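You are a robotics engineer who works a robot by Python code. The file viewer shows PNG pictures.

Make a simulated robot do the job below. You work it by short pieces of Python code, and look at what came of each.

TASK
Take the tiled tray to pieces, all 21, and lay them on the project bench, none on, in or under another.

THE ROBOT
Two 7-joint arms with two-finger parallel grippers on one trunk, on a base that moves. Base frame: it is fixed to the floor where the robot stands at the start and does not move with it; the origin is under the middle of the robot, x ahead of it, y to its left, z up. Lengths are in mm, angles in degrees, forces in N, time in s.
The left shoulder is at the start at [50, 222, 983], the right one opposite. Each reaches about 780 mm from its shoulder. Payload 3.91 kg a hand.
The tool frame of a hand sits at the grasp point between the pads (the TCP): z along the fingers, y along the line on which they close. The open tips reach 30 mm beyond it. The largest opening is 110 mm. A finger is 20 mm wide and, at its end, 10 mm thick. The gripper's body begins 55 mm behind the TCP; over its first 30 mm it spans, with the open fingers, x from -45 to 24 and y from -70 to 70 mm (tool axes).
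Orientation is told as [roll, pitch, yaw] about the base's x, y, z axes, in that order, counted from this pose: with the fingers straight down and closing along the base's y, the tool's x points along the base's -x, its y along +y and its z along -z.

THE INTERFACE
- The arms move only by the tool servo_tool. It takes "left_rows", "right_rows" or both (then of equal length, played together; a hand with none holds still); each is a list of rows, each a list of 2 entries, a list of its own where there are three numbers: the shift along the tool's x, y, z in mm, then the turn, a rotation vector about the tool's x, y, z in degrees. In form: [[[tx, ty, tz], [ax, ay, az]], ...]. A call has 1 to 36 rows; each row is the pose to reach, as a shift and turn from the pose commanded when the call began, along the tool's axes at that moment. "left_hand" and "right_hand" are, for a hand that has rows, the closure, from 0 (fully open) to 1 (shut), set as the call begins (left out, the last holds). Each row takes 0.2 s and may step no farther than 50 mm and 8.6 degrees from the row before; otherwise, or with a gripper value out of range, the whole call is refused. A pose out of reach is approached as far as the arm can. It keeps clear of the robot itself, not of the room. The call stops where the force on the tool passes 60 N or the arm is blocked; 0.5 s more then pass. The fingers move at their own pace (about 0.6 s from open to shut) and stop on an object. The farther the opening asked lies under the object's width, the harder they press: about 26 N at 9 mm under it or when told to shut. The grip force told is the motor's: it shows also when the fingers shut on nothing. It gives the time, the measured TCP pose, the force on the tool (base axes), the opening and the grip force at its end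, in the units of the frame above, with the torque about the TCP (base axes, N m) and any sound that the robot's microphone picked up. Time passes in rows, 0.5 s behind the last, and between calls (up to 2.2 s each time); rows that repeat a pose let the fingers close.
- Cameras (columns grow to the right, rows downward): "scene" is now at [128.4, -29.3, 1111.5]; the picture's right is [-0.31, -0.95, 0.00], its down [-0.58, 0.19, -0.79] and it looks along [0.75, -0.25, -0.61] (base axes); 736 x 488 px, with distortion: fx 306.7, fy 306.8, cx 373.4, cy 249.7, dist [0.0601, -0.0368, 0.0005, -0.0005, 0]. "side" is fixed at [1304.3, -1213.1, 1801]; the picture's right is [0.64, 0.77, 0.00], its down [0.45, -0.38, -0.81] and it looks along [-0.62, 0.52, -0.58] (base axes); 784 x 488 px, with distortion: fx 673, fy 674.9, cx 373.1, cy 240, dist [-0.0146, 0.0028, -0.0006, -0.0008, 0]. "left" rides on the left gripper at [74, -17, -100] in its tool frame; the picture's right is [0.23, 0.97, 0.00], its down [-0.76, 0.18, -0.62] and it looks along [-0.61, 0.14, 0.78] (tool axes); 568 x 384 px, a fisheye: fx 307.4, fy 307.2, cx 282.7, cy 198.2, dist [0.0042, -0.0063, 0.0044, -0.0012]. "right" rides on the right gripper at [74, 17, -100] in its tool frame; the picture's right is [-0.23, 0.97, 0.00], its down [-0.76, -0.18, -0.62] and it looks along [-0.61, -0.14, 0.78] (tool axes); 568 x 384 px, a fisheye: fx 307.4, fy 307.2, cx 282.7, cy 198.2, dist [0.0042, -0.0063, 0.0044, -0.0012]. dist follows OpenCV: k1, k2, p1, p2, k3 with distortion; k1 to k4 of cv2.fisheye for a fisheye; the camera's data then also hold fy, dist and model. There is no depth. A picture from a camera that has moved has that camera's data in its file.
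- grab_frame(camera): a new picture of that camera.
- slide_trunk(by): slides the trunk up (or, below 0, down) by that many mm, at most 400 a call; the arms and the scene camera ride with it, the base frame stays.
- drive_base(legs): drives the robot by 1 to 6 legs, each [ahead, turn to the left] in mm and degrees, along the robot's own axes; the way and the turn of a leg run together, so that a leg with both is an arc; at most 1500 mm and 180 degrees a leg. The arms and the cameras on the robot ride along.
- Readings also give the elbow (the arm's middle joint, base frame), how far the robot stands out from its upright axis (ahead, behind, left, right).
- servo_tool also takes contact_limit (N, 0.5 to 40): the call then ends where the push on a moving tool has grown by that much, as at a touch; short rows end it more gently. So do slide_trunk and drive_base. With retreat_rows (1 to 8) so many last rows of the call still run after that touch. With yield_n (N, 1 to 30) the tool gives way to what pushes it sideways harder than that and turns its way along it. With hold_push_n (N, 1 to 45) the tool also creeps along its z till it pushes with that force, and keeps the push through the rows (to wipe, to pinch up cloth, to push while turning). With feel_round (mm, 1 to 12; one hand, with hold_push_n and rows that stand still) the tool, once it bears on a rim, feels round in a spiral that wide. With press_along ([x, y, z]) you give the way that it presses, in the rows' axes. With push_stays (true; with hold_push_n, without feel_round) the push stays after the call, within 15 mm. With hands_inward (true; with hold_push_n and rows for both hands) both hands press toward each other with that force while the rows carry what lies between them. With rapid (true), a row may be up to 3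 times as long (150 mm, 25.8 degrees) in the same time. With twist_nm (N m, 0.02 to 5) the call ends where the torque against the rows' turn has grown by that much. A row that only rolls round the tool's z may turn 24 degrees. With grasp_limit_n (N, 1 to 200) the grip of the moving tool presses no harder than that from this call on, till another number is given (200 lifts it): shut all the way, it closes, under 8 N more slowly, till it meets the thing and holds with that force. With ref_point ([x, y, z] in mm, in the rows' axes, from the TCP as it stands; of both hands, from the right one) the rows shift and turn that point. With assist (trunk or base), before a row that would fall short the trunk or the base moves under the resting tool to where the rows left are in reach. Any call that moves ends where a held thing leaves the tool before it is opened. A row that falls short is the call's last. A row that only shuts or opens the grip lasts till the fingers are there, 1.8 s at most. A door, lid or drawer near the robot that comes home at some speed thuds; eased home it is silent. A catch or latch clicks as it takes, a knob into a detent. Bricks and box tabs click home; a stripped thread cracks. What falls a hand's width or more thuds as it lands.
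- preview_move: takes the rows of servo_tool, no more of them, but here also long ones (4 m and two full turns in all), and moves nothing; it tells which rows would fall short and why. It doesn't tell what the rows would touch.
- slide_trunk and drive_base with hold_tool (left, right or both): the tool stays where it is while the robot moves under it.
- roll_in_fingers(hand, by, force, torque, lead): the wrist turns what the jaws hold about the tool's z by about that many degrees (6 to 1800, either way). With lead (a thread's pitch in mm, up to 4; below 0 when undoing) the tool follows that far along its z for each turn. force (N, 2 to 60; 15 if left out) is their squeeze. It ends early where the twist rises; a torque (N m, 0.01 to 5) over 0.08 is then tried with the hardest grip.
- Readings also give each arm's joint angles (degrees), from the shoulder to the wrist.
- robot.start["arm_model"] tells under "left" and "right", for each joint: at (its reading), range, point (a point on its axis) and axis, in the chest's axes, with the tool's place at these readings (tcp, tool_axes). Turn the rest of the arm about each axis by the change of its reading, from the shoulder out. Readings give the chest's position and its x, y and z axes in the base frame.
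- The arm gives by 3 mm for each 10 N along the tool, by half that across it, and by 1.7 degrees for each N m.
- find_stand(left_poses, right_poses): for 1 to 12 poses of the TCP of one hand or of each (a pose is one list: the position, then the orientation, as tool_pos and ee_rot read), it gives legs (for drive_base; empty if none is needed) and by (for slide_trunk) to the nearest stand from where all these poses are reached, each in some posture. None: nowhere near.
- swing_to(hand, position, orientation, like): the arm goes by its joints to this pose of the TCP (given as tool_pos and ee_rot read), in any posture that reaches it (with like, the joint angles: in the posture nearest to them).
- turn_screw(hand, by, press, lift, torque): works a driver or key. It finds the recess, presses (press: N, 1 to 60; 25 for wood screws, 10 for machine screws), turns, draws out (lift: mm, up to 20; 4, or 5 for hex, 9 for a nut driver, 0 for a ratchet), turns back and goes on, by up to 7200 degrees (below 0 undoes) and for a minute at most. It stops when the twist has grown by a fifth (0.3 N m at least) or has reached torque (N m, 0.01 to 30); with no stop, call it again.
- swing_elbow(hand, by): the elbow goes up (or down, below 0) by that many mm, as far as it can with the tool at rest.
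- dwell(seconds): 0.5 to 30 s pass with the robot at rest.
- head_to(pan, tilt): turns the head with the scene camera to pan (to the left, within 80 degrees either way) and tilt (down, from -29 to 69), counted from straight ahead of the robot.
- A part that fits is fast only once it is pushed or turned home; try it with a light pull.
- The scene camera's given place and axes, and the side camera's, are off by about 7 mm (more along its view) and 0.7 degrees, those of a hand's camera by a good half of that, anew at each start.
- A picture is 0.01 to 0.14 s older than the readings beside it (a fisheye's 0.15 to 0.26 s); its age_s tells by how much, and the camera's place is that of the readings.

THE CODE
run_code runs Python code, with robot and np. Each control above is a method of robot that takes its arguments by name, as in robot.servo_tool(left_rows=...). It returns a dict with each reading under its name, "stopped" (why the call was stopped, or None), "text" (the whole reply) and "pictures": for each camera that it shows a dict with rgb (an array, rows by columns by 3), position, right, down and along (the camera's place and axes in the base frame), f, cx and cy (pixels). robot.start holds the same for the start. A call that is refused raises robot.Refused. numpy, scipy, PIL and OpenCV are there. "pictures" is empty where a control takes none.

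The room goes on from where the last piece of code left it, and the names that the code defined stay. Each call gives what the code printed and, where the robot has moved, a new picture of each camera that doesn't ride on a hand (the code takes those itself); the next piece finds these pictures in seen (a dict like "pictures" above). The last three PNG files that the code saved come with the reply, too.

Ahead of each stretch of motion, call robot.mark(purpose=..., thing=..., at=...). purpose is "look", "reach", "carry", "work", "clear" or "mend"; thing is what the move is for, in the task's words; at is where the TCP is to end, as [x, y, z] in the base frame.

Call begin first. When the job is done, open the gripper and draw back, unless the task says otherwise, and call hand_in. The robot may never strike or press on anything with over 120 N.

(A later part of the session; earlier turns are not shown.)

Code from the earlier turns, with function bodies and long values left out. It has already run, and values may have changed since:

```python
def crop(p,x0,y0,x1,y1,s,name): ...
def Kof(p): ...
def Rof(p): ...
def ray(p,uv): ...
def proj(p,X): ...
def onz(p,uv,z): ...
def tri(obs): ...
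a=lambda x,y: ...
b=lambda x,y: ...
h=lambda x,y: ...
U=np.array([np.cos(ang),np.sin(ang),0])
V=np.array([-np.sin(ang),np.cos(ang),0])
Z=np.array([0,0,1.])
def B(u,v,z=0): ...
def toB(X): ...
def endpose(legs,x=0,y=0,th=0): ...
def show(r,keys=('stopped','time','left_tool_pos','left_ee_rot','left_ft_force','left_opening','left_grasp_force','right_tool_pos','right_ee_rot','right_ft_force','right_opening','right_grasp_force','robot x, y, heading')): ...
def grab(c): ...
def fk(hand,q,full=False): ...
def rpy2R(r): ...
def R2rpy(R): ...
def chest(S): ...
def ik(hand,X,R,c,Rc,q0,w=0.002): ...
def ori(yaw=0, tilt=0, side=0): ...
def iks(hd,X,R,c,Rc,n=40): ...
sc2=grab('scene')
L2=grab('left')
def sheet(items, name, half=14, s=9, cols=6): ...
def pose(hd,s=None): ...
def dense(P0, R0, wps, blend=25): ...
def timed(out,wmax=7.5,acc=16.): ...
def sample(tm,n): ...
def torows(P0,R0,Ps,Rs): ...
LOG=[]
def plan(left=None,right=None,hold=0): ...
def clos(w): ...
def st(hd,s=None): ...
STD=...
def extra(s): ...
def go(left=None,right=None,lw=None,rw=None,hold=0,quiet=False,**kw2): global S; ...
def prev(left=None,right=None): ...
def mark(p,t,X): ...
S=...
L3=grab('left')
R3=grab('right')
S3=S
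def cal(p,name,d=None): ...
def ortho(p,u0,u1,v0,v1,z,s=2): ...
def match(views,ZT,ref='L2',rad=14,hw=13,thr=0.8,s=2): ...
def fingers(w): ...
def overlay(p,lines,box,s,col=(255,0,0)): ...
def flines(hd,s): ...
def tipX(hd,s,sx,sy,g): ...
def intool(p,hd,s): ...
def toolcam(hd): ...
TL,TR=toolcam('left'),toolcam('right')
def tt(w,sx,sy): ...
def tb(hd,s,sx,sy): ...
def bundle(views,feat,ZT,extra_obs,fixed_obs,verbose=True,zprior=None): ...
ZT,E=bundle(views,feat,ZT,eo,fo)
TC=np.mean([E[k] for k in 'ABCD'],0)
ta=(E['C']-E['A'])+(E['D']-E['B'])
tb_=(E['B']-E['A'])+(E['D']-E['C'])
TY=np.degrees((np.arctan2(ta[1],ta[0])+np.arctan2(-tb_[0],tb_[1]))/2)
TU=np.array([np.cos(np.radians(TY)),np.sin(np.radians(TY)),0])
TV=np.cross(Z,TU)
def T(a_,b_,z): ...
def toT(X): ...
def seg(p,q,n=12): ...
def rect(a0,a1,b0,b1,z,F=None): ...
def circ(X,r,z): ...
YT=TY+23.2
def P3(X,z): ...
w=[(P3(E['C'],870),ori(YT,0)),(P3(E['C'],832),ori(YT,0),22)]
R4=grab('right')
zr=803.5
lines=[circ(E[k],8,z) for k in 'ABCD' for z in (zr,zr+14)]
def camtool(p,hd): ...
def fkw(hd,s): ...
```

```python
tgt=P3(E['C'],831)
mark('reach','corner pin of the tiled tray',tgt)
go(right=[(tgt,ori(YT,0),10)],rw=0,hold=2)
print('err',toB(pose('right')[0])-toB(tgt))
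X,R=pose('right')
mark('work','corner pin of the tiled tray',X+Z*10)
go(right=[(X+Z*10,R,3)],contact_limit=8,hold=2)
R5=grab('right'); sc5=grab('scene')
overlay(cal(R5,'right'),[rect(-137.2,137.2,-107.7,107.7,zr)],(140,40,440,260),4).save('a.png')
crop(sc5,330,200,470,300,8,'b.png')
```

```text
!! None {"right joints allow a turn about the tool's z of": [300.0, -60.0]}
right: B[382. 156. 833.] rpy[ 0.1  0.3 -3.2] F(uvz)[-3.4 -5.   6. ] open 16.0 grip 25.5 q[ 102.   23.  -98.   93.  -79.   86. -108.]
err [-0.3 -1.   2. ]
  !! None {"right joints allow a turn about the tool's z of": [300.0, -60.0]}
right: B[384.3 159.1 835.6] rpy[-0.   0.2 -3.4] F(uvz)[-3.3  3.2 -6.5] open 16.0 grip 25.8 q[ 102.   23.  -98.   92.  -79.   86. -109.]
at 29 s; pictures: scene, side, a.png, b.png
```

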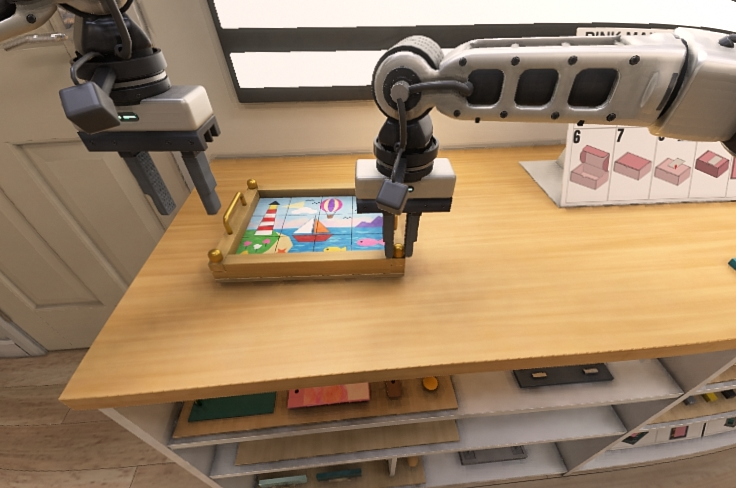

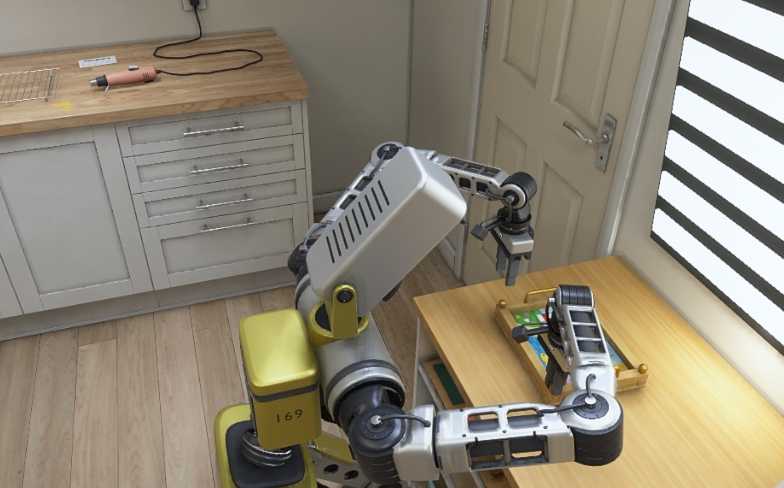

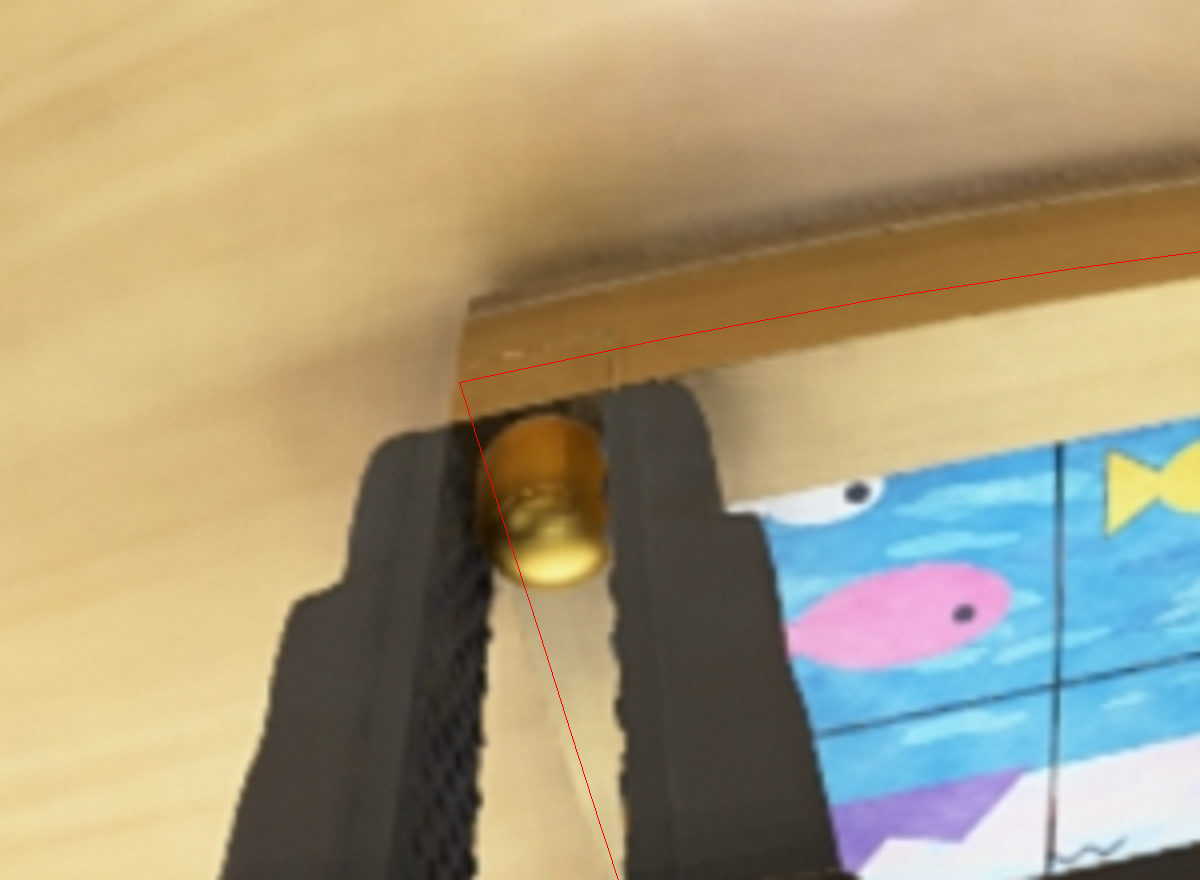

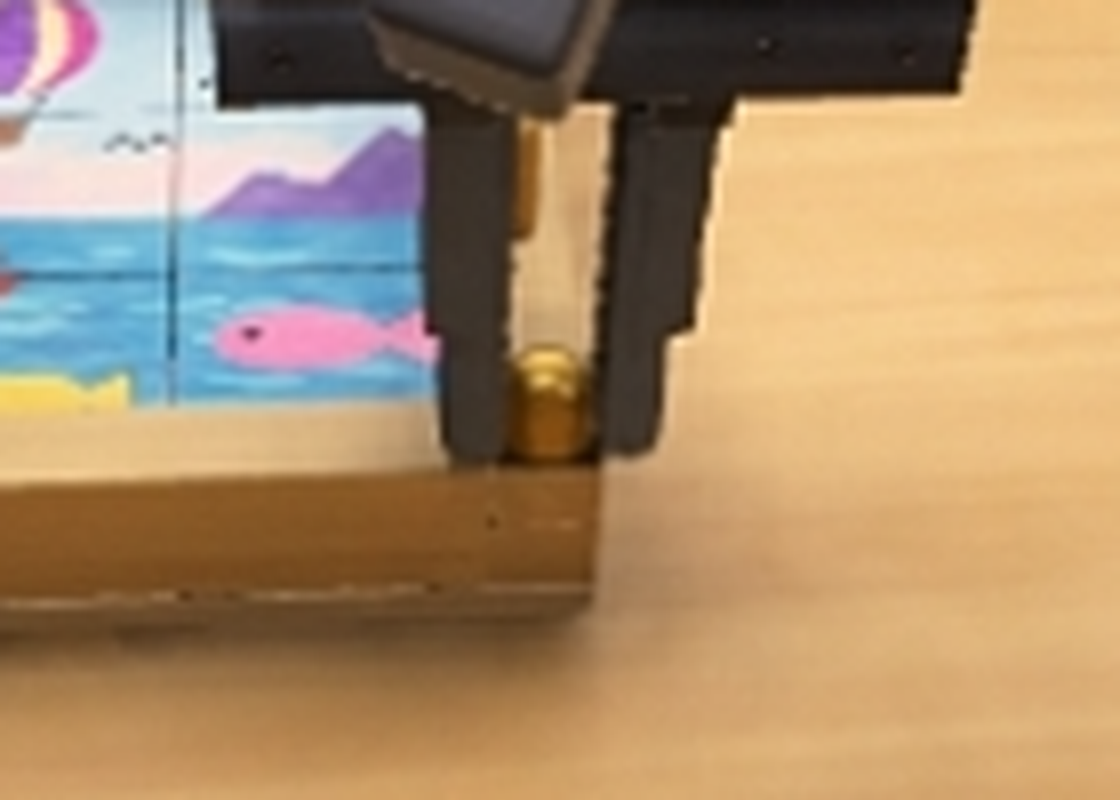

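```python
CMD={'right':(B(385.2,158.2,838.5),pose('right')[1]),'left':(B(129.7,169.3,915.4),ori(-3.8,0))}
def plan(left=None,right=None,hold=0,pre=0):
    tm={hd:timed(dense(*CMD[hd],w)) for hd,w in (('left',left),('right',right)) if w}
    n=max(1,int(np.ceil(max(t[2][-1] for t in tm.values()))))
    kw={}
    for hd,t in tm.items():
        rows=torows(*CMD[hd],*sample(t,n)); kw[hd+'_rows']=[[[0,0,0],[0,0,0]]]*pre+rows+[rows[-1]]*hold
    return kw
def extra(s):
    ex={k:v for k,v in s.items() if k not in STD and not k.startswith(('left_','right_')) and 'joints allow' not in k}
    if s['stopped'] or ex: print('  !!',s['stopped'],ex)
def freepose(hd):
    X,R=pose(hd); Ft=R.T@np.array(S[hd+'_ft_force']); return X-R@(Ft*np.array([.15,.15,.3])),R
def go(left=None,right=None,lw=None,rw=None,hold=0,pre=0,quiet=False,**kw2):
    global S
    kw=plan(left,right,hold,pre)
    if lw is not None: kw['left_hand']=clos(lw)
    if rw is not None: kw['right_hand']=clos(rw)
    n=len(kw.get('left_rows',kw.get('right_rows')))
    assert n<=36,n
    S=robot.servo_tool(**kw,**kw2); LOG.append(S)
    extra(S)
    for hd,w in (('left',left),('right',right)):
        if w:
            CMD[hd]=(np.array(w[-1][0],float),w[-1][1])
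            e=freepose(hd)[0]-CMD[hd][0]
            if S['stopped'] or 'hold_push_n' in kw2 or 'yield_n' in kw2 or np.linalg.norm(e)>6:
                CMD[hd]=freepose(hd); print('  (aim reset)')
            if not quiet: st(hd); print('     err',np.array([e@U,e@V,e[2]]),n,'rows')
    return S
TIP=24.6
def tipat(X,R,d=TIP): return np.array(X,float)-R[:,2]*d
Rl=ori(YT,5,-15)
Xp=T(0,0,ZT)
w=[(tipat(Xp+Z*70-TU*25,Rl),Rl),(tipat(Xp+Z*10,Rl),Rl,25)]
prev(left=w)
mark('reach','tiled tray',w[-1][0])
go(left=w,lw=0)
st('right')
```

```text
8 rows: every row is in reach
left: B[255.8 259.9 821.5] rpy[-15.   -5.1  -3.8] F(uvz)[-0.1  0.3 -0.4] open 0.0 grip 19.0 q[  98.   22. -100.   71.  -73.   72. -138.]
     err [ 1.5 -1.2  0.3] 8 rows
right: B[384.3 158.7 835.9] rpy[ 0.   0.2 -3.3] F(uvz)[-1.6  1.4 -5.9] open 16.0 grip 26.0 q[ 102.   23.  -98.   92.  -79.   86. -109.]
at 32 s; pictures: scene, side
```

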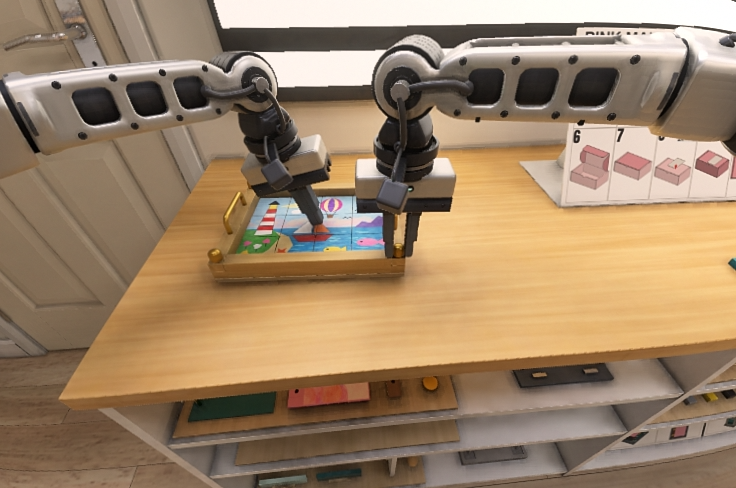

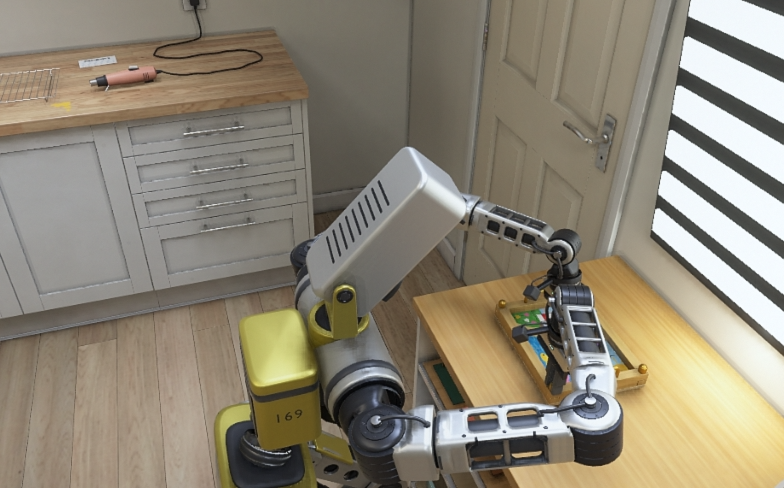

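```python
crop(seen['scene'],200,100,480,300,5,'a.png')
L6=grab('left'); crop(L6,0,0,568,384,2,'b.png')
```

```text
at 32 s; pictures: a.png, b.png
```

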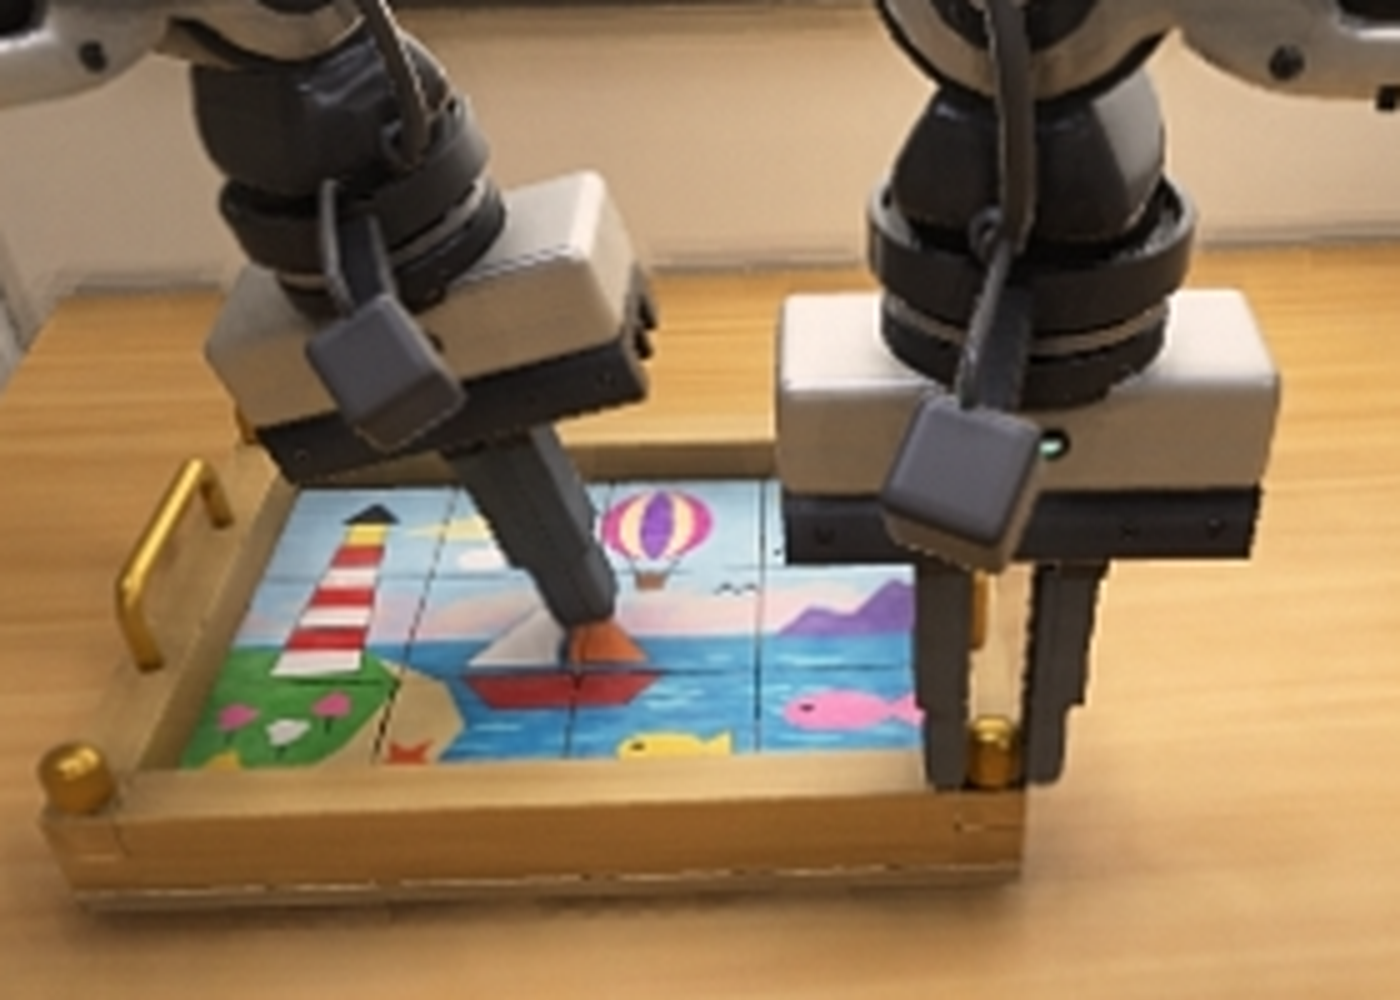

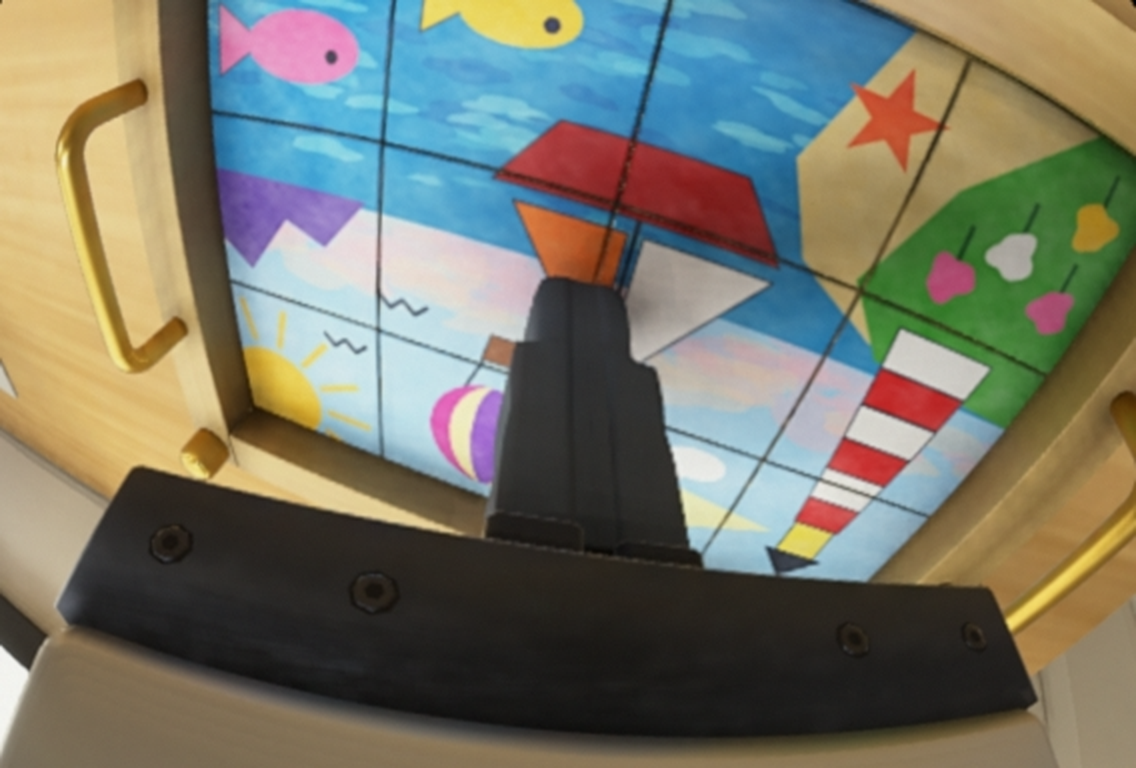

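```python
X,R=CMD['left']
mark('work','tiled tray',X-Z*12)
go(left=[(X-Z*20,R,4)],contact_limit=18,hold=2)
st('right')
print('tip z',toB(pose('left')[0]+pose('left')[1][:,2]*TIP))
R6=grab('right'); crop(R6,140,40,440,260,4,'a.png')
```

```text
!! stopped in row 6 (left hand): the force on the tool changed by as much as was asked; the commanded pose now lies on the row's line, as far along as the tool got {'heard': 'pop', 'stopped in row 6 (left hand)': "the force on the tool changed by as much as was asked; the commanded pose now lies on the row's line, as far along as the tool got"}
  (aim reset)
left: B[256.  261.7 814.8] rpy[-15.2  -5.3  -3.7] F(uvz)[-0.5 -0.6  3.5] open 0.0 grip 19.7 q[  97.   22. -100.   71.  -74.   72. -138.]
     err [ 1.9  0.8 12.5] 7 rows
right: B[384.5 159.8 838.5] rpy[-0.1  0.2 -3.3] F(uvz)[ 0.3 -1.  -0.4] open 16.0 grip 25.6 q[ 102.   23.  -98.   92.  -79.   87. -109.]
tip z [262.6 263.5 791.2]
at 33 s; pictures: scene, side, a.png
```

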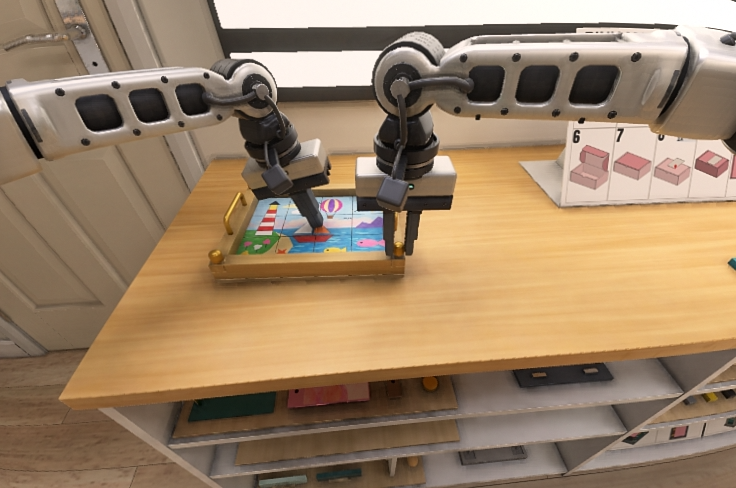

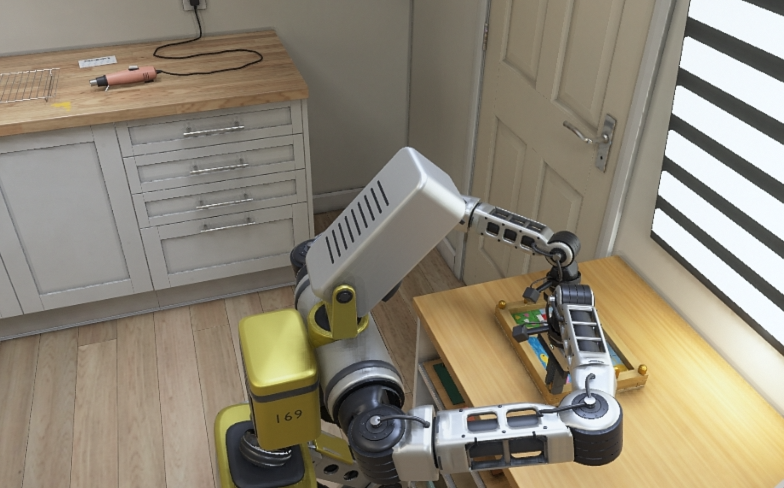

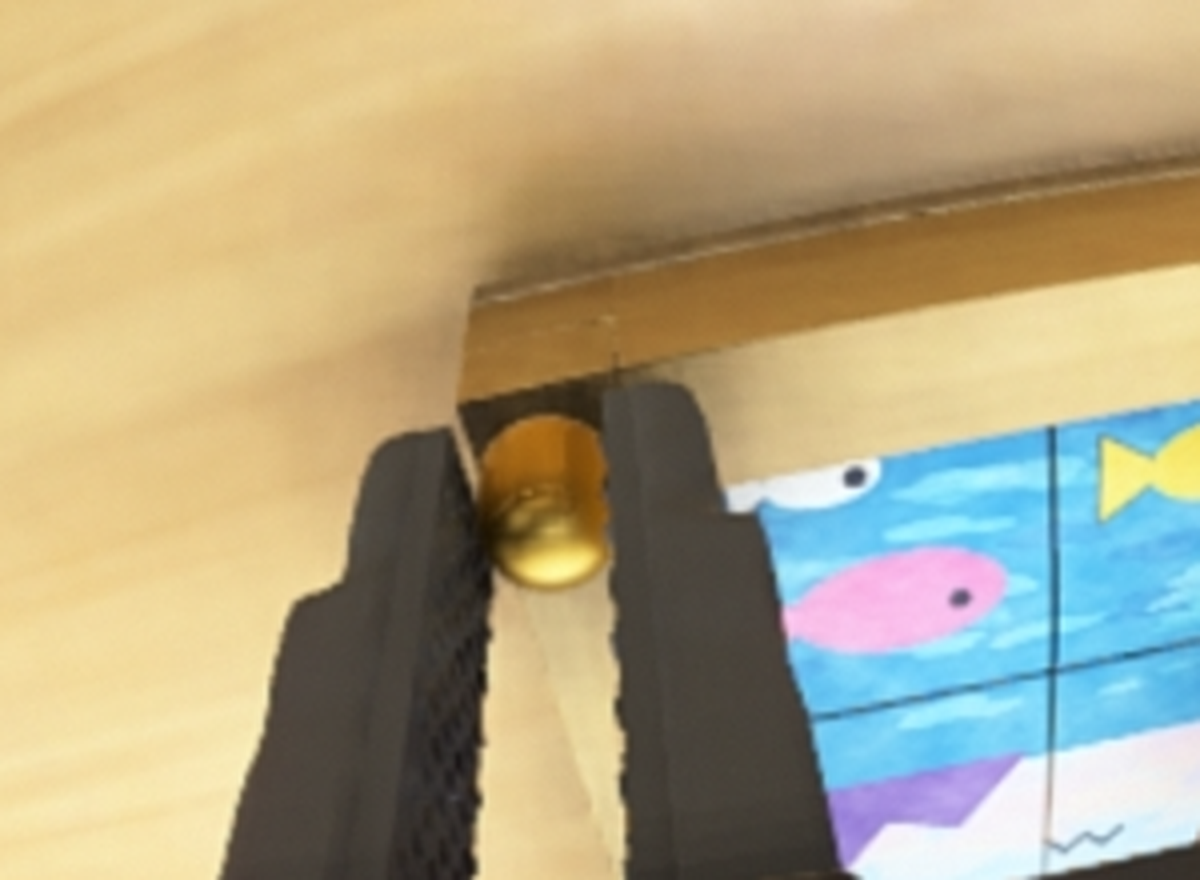

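```python
X,R=CMD['right']; X=B(384.5,159.5,838.5)
mark('work','corner pin of the tiled tray',X+Z*60)
go(right=[(X+Z*60,R,22)])
sc7=grab('scene'); R7=grab('right')
crop(sc7,330,170,470,300,8,'a.png'); crop(R7,140,40,440,260,4,'b.png')
```

```text
right: B[384.4 159.8 899.5] rpy[-0.1  0.1 -3.3] F(uvz)[ 0.1 -0.6 -0.1] open 16.0 grip 26.1 q[ 108.   22.  -94.   89.  -74.   94. -110.]
     err [-0.1  0.4  1. ] 4 rows
at 35 s; pictures: scene, side, a.png, b.png
```

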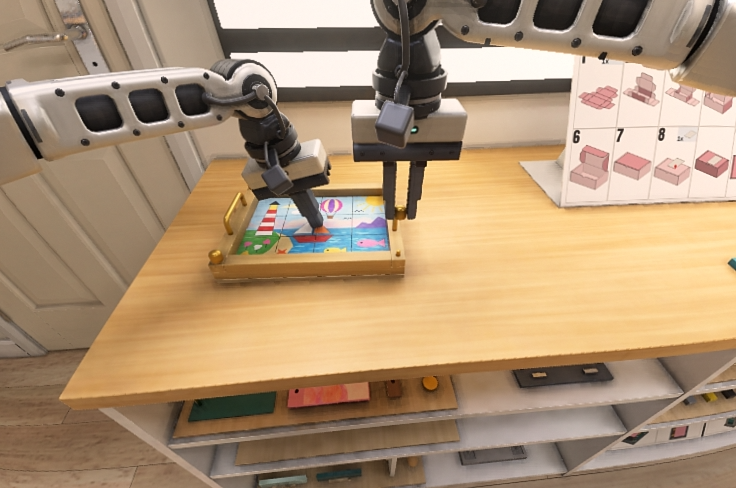

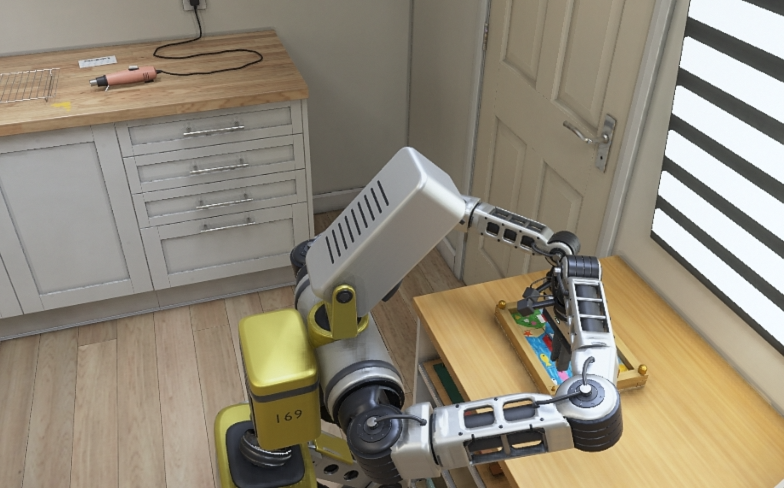

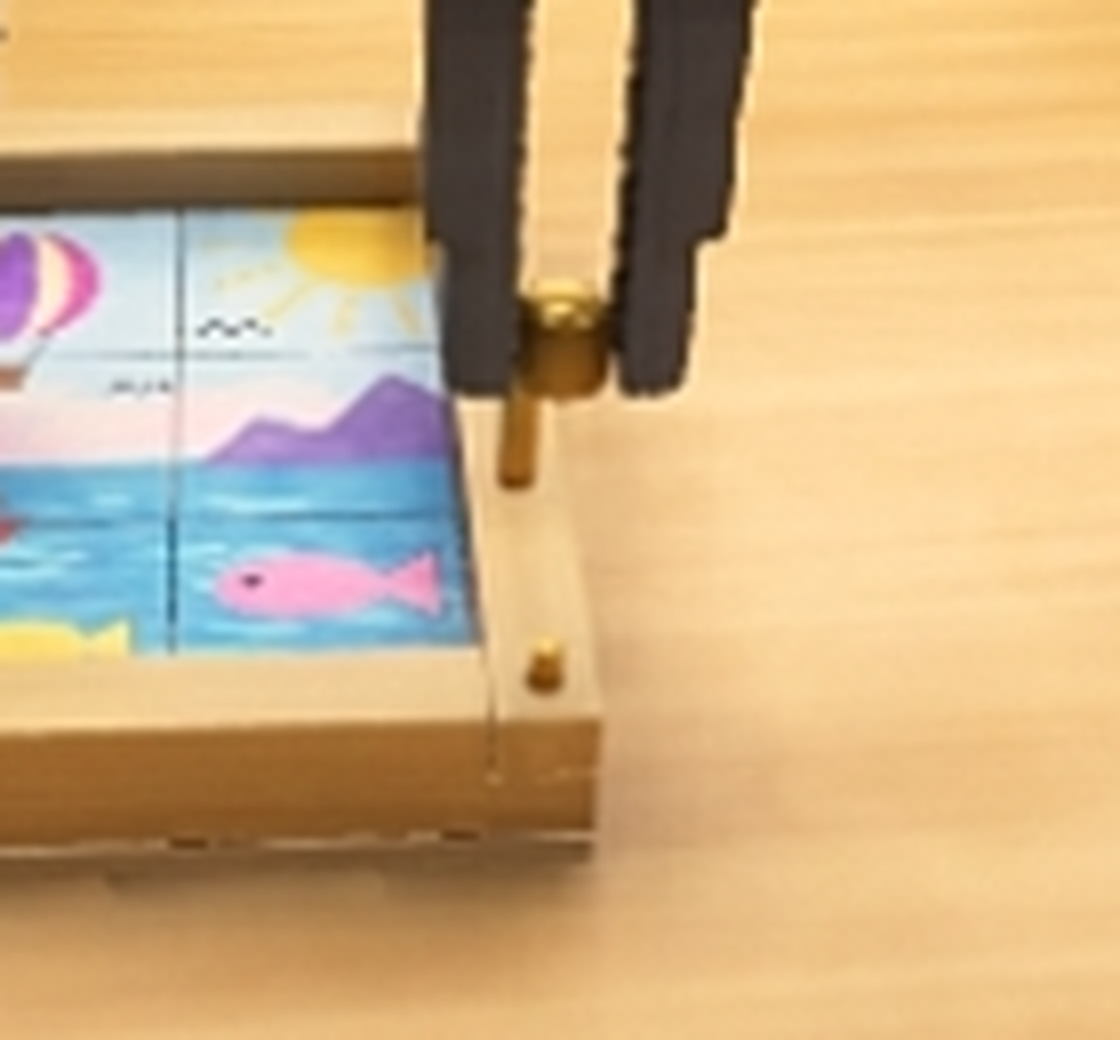

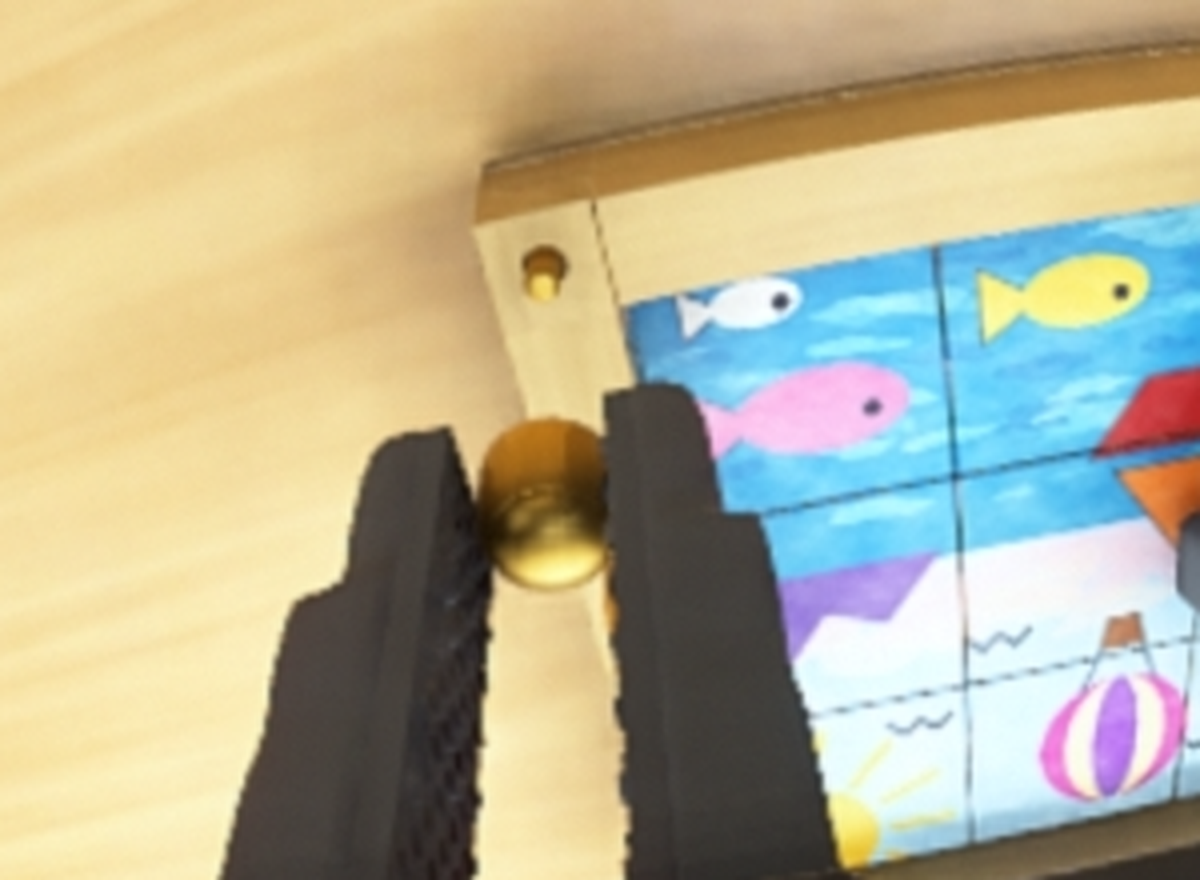

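```python
R=CMD['right'][1]
mark('carry','corner cap of the tiled tray',B(515,300,791))
go(right=[(B(500,285,870),R,None,50),(B(515,300,800),R,28)])
go(right=[(B(515,300,784),R,3)],contact_limit=3)
sc8=grab('scene'); crop(sc8,400,140,540,270,8,'a.png')
```

```text
right: B[513.4 301.4 802.8] rpy[-0.1 -0.2 -3.5] F(uvz)[ 0.6 -0.6  0.6] open 16.0 grip 26.5 q[  94.   22.  -98.   52.  -83.   87. -147.]
     err [-1.7  1.5  2.6] 8 rows
  !! stopped in row 6 (right hand): the force on the tool changed by as much as was asked; the commanded pose now lies on the row's line, as far along as the tool got {'stopped in row 6 (right hand)': "the force on the tool changed by as much as was asked; the commanded pose now lies on the row's line, as far along as the tool got"}
  (aim reset)
right: B[515.9 301.  793.3] rpy[-0.1 -0.2 -3.5] F(uvz)[-0.7  0.3  0.6] open 16.0 grip 25.9 q[  93.   22.  -98.   52.  -84.   86. -147.]
     err [1.  1.  9.1] 6 rows
at 38 s; pictures: scene, side, a.png
```

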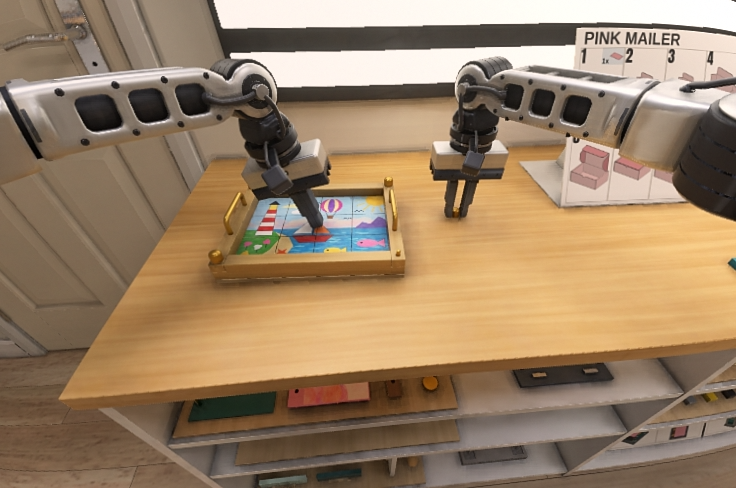

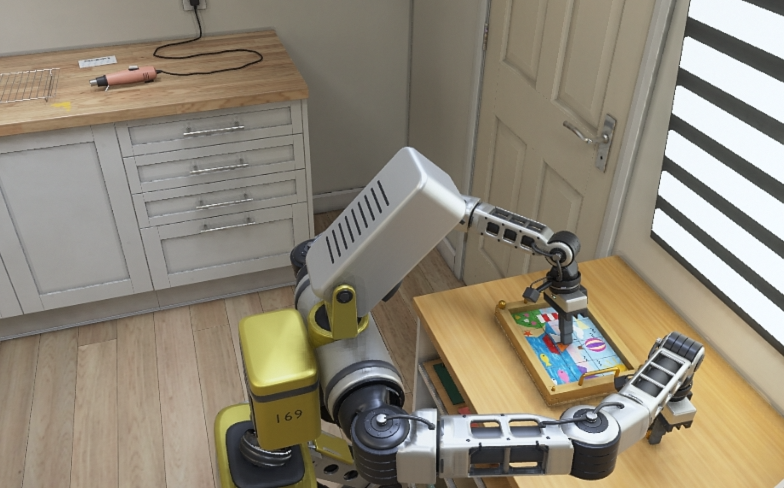

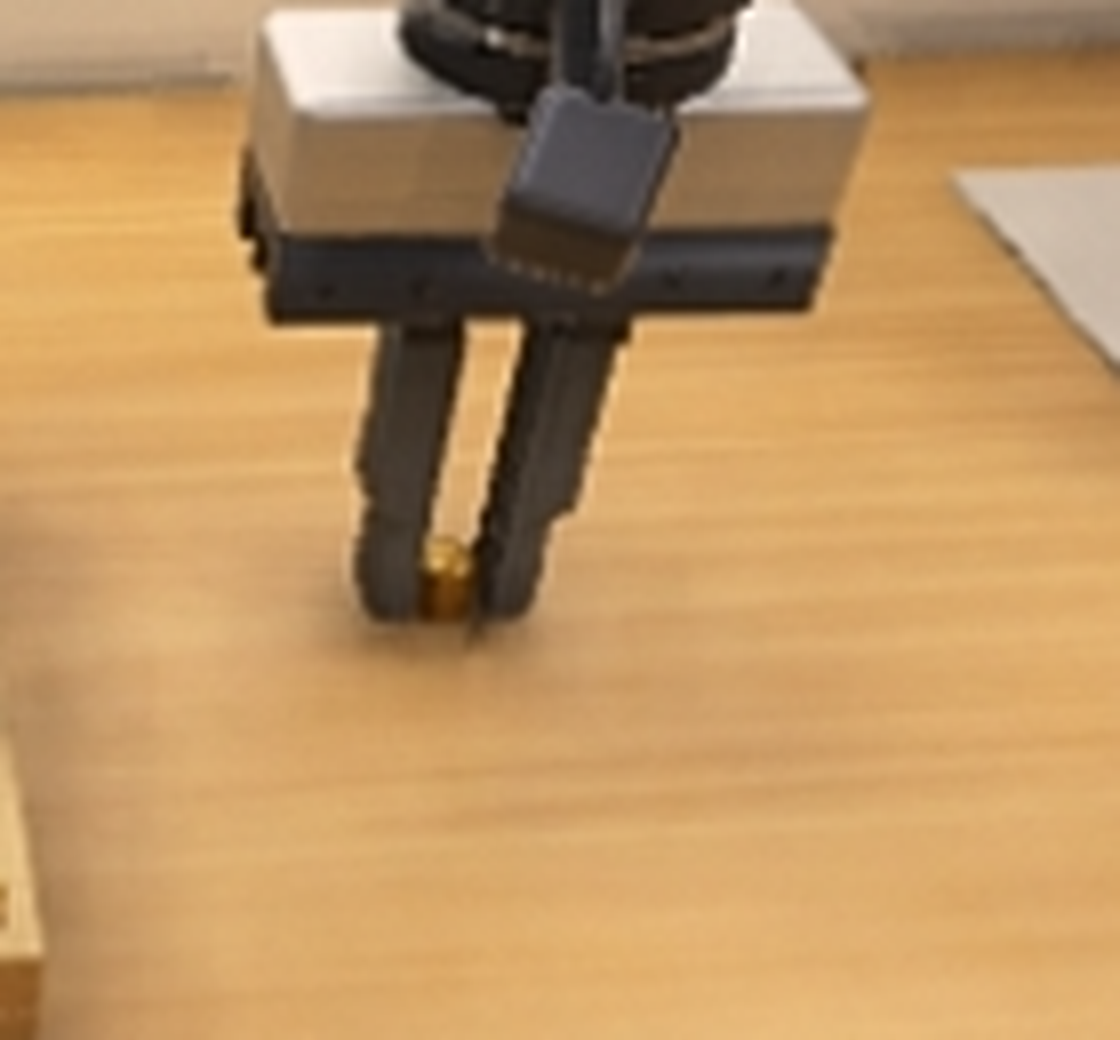

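```python
ZB=764
def rigid2(a_,b_):
    ca,cb=a_.mean(0),b_.mean(0); H=(a_-ca).T@(b_-cb); th=np.arctan2(H[0,1]-H[1,0],H[0,0]+H[1,1])
    Rm=np.array([[np.cos(th),-np.sin(th)],[np.sin(th),np.cos(th)]]); return Rm,cb-Rm@ca,np.degrees(th)
TC0=TC.copy();TY0=TY;E0={k:v.copy() for k,v in E.items()}
def trayshift(p,n):
    vs={'L2':(L2,'left'),'x':(p,n)}; m=match(vs,ZT,rad=10,thr=0.85)
    a_={j:onz(cal(L2,'left'),uv,ZT)[:2] for k,j,uv in m if k=='L2'}; b_={j:onz(cal(p,n),uv,ZT)[:2] for k,j,uv in m if k=='x'}
    A_=np.array([a_[j] for j in b_]);B_=np.array(list(b_.values()))
    for it in range(2):
        Rm,t,th=rigid2(A_,B_); e=np.linalg.norm(A_@Rm.T+t-B_,axis=1); keep=e<max(1.,2*np.median(e)); A_,B_=A_[keep],B_[keep]
    c=Rm@TC0[:2]+t; d=np.r_[c-TC0[:2],0]
    print(n,len(A_),'shift uv',np.round([d@U,d@V],1),'rot',round(th,2),'res',np.round(np.median(e),2)); return np.r_[c,TC0[2]],TY0+th
L8=grab('left')
for p,n in ((sc2,'scene'),(sc8,'scene'),(L8,'left'),(R7,'right'),(seen['side'],'side')): trayshift(p,n)
```

```text
scene 18 shift uv [-0.   0.4] rot 0.12 res 0.2
scene 13 shift uv [1.4 1.6] rot 0.85 res 0.38
left 12 shift uv [-0.3  1.6] rot 0.72 res 1.33
right 13 shift uv [-0.6  2.1] rot 0.72 res 0.6
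side 12 shift uv [1.2 1.2] rot 0.69 res 0.27
at 38 s; pictures: none, as the robot has not moved
```

```python
def settray(c,y):
    global TC,TY,TU,TV,YT
    TC=np.array(c,float);TY=y;YT=TY+23.2;TU=np.array([np.cos(np.radians(TY)),np.sin(np.radians(TY)),0]); TV=np.cross(Z,TU)
settray(TC0+U*0.7+V*1.5,TY0+0.72)
X,R=CMD['right']
Rd=ori(YT,22); G=tipat(T(127.6,98.2,813),Rd,20.3)
w=[(X+Z*55,R,30,25),(G+Z*60-TV*8,Rd,None,30),(G,Rd,20)]
prev(right=w)
mark('reach','corner cap of the tiled tray',G)
go(right=w,rw=34,pre=2)
R9=grab('right')
overlay(cal(R9,'right'),[circ(T(127.6,98.2,0),8,z) for z in (zr,zr+14)],(140,40,440,260),4).save('a.png')
```

```text
9 rows: every row is in reach
right: B[394.  346.7 831.8] rpy[  0.2 -22.2  -2.9] F(uvz)[ 0.5 -0.6  5.1] open 33.7 grip 0.1 q[  97.   10.  -99.   54.  -96.   72. -131.]
     err [ 0.7 -1.6 -1.5] 11 rows
at 41 s; pictures: scene, side, a.png
```

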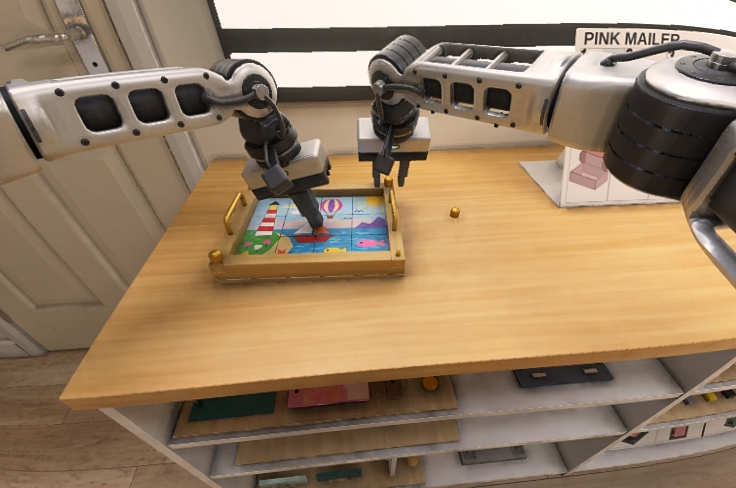

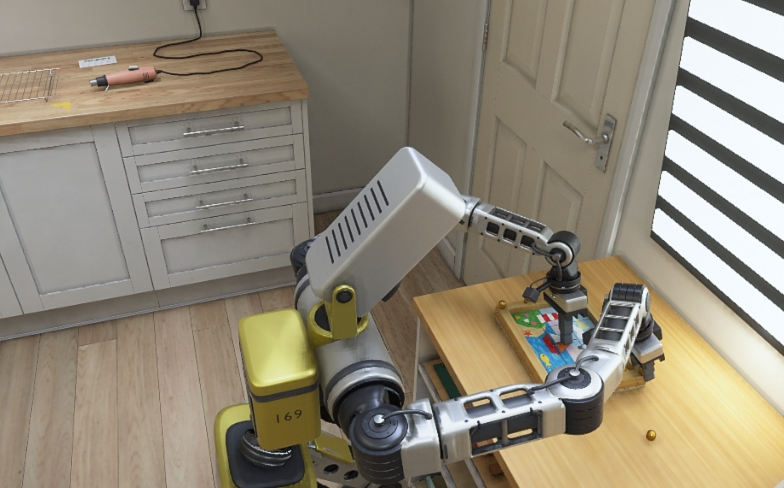

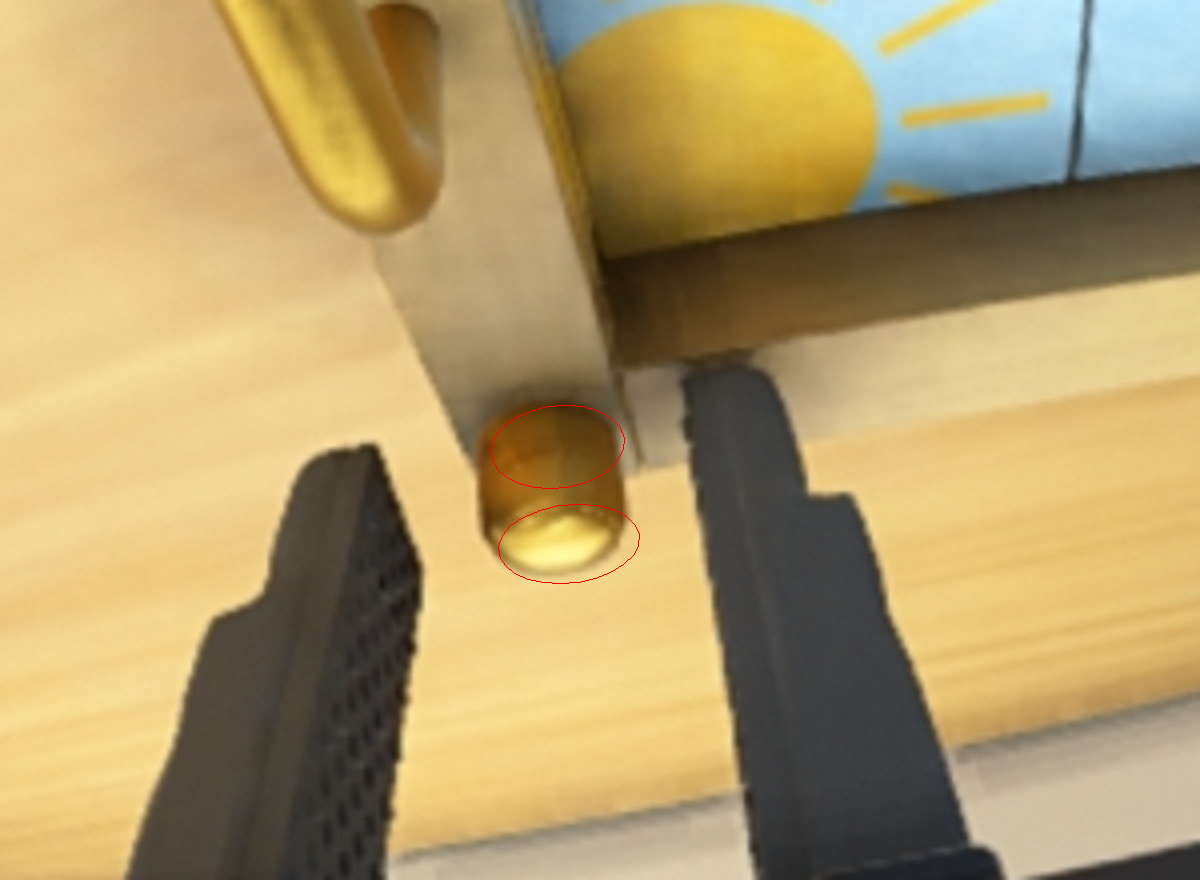

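```python
X,R=CMD['right']; XL,RL=CMD['left']
G=X+Z*2+U*0.5
mark('work','corner cap of the tiled tray',G+Z*28)
go(right=[(G,R,10)],left=[(XL-Z*4,RL,3)],rw=0,hold=1)
go(right=[(G+Z*8,R,4,0),(G+Z*28,R,14)])
st('left')
crop(grab('right'),140,40,440,260,4,'a.png')
```

```text
left: B[256.  261.3 814.7] rpy[-15.2  -5.5  -3.8] F(uvz)[-2.  -0.1  5.5] open 0.0 grip 18.9 q[  97.   22. -100.   71.  -74.   71. -138.]
     err [ 0.3 -0.5  3.3] 3 rows
right: B[393.3 347.  832.2] rpy[  0.3 -21.8  -2.9] F(uvz)[0.2 1.4 0.1] open 16.0 grip 26.0 q[  97.    9.  -99.   53.  -96.   73. -132.]
     err [-0.5 -1.9 -1.6] 3 rows
  !! None {'heard': 'pop'}
right: B[393.3 346.3 860.8] rpy[  0.2 -21.7  -2.9] F(uvz)[ 0.6 -1.2 -0.5] open 16.0 grip 26.0 q[  99.    9.  -98.   52.  -94.   76. -133.]
     err [-0.6 -2.2 -0.9] 4 rows
left: B[255.9 260.1 815.2] rpy[-15.2  -5.3  -3.7] F(uvz)[-1.  -0.7  5.1] open 0.0 grip 18.7 q[  97.   22. -100.   71.  -74.   71. -138.]
at 43 s; pictures: scene, side, a.png
```

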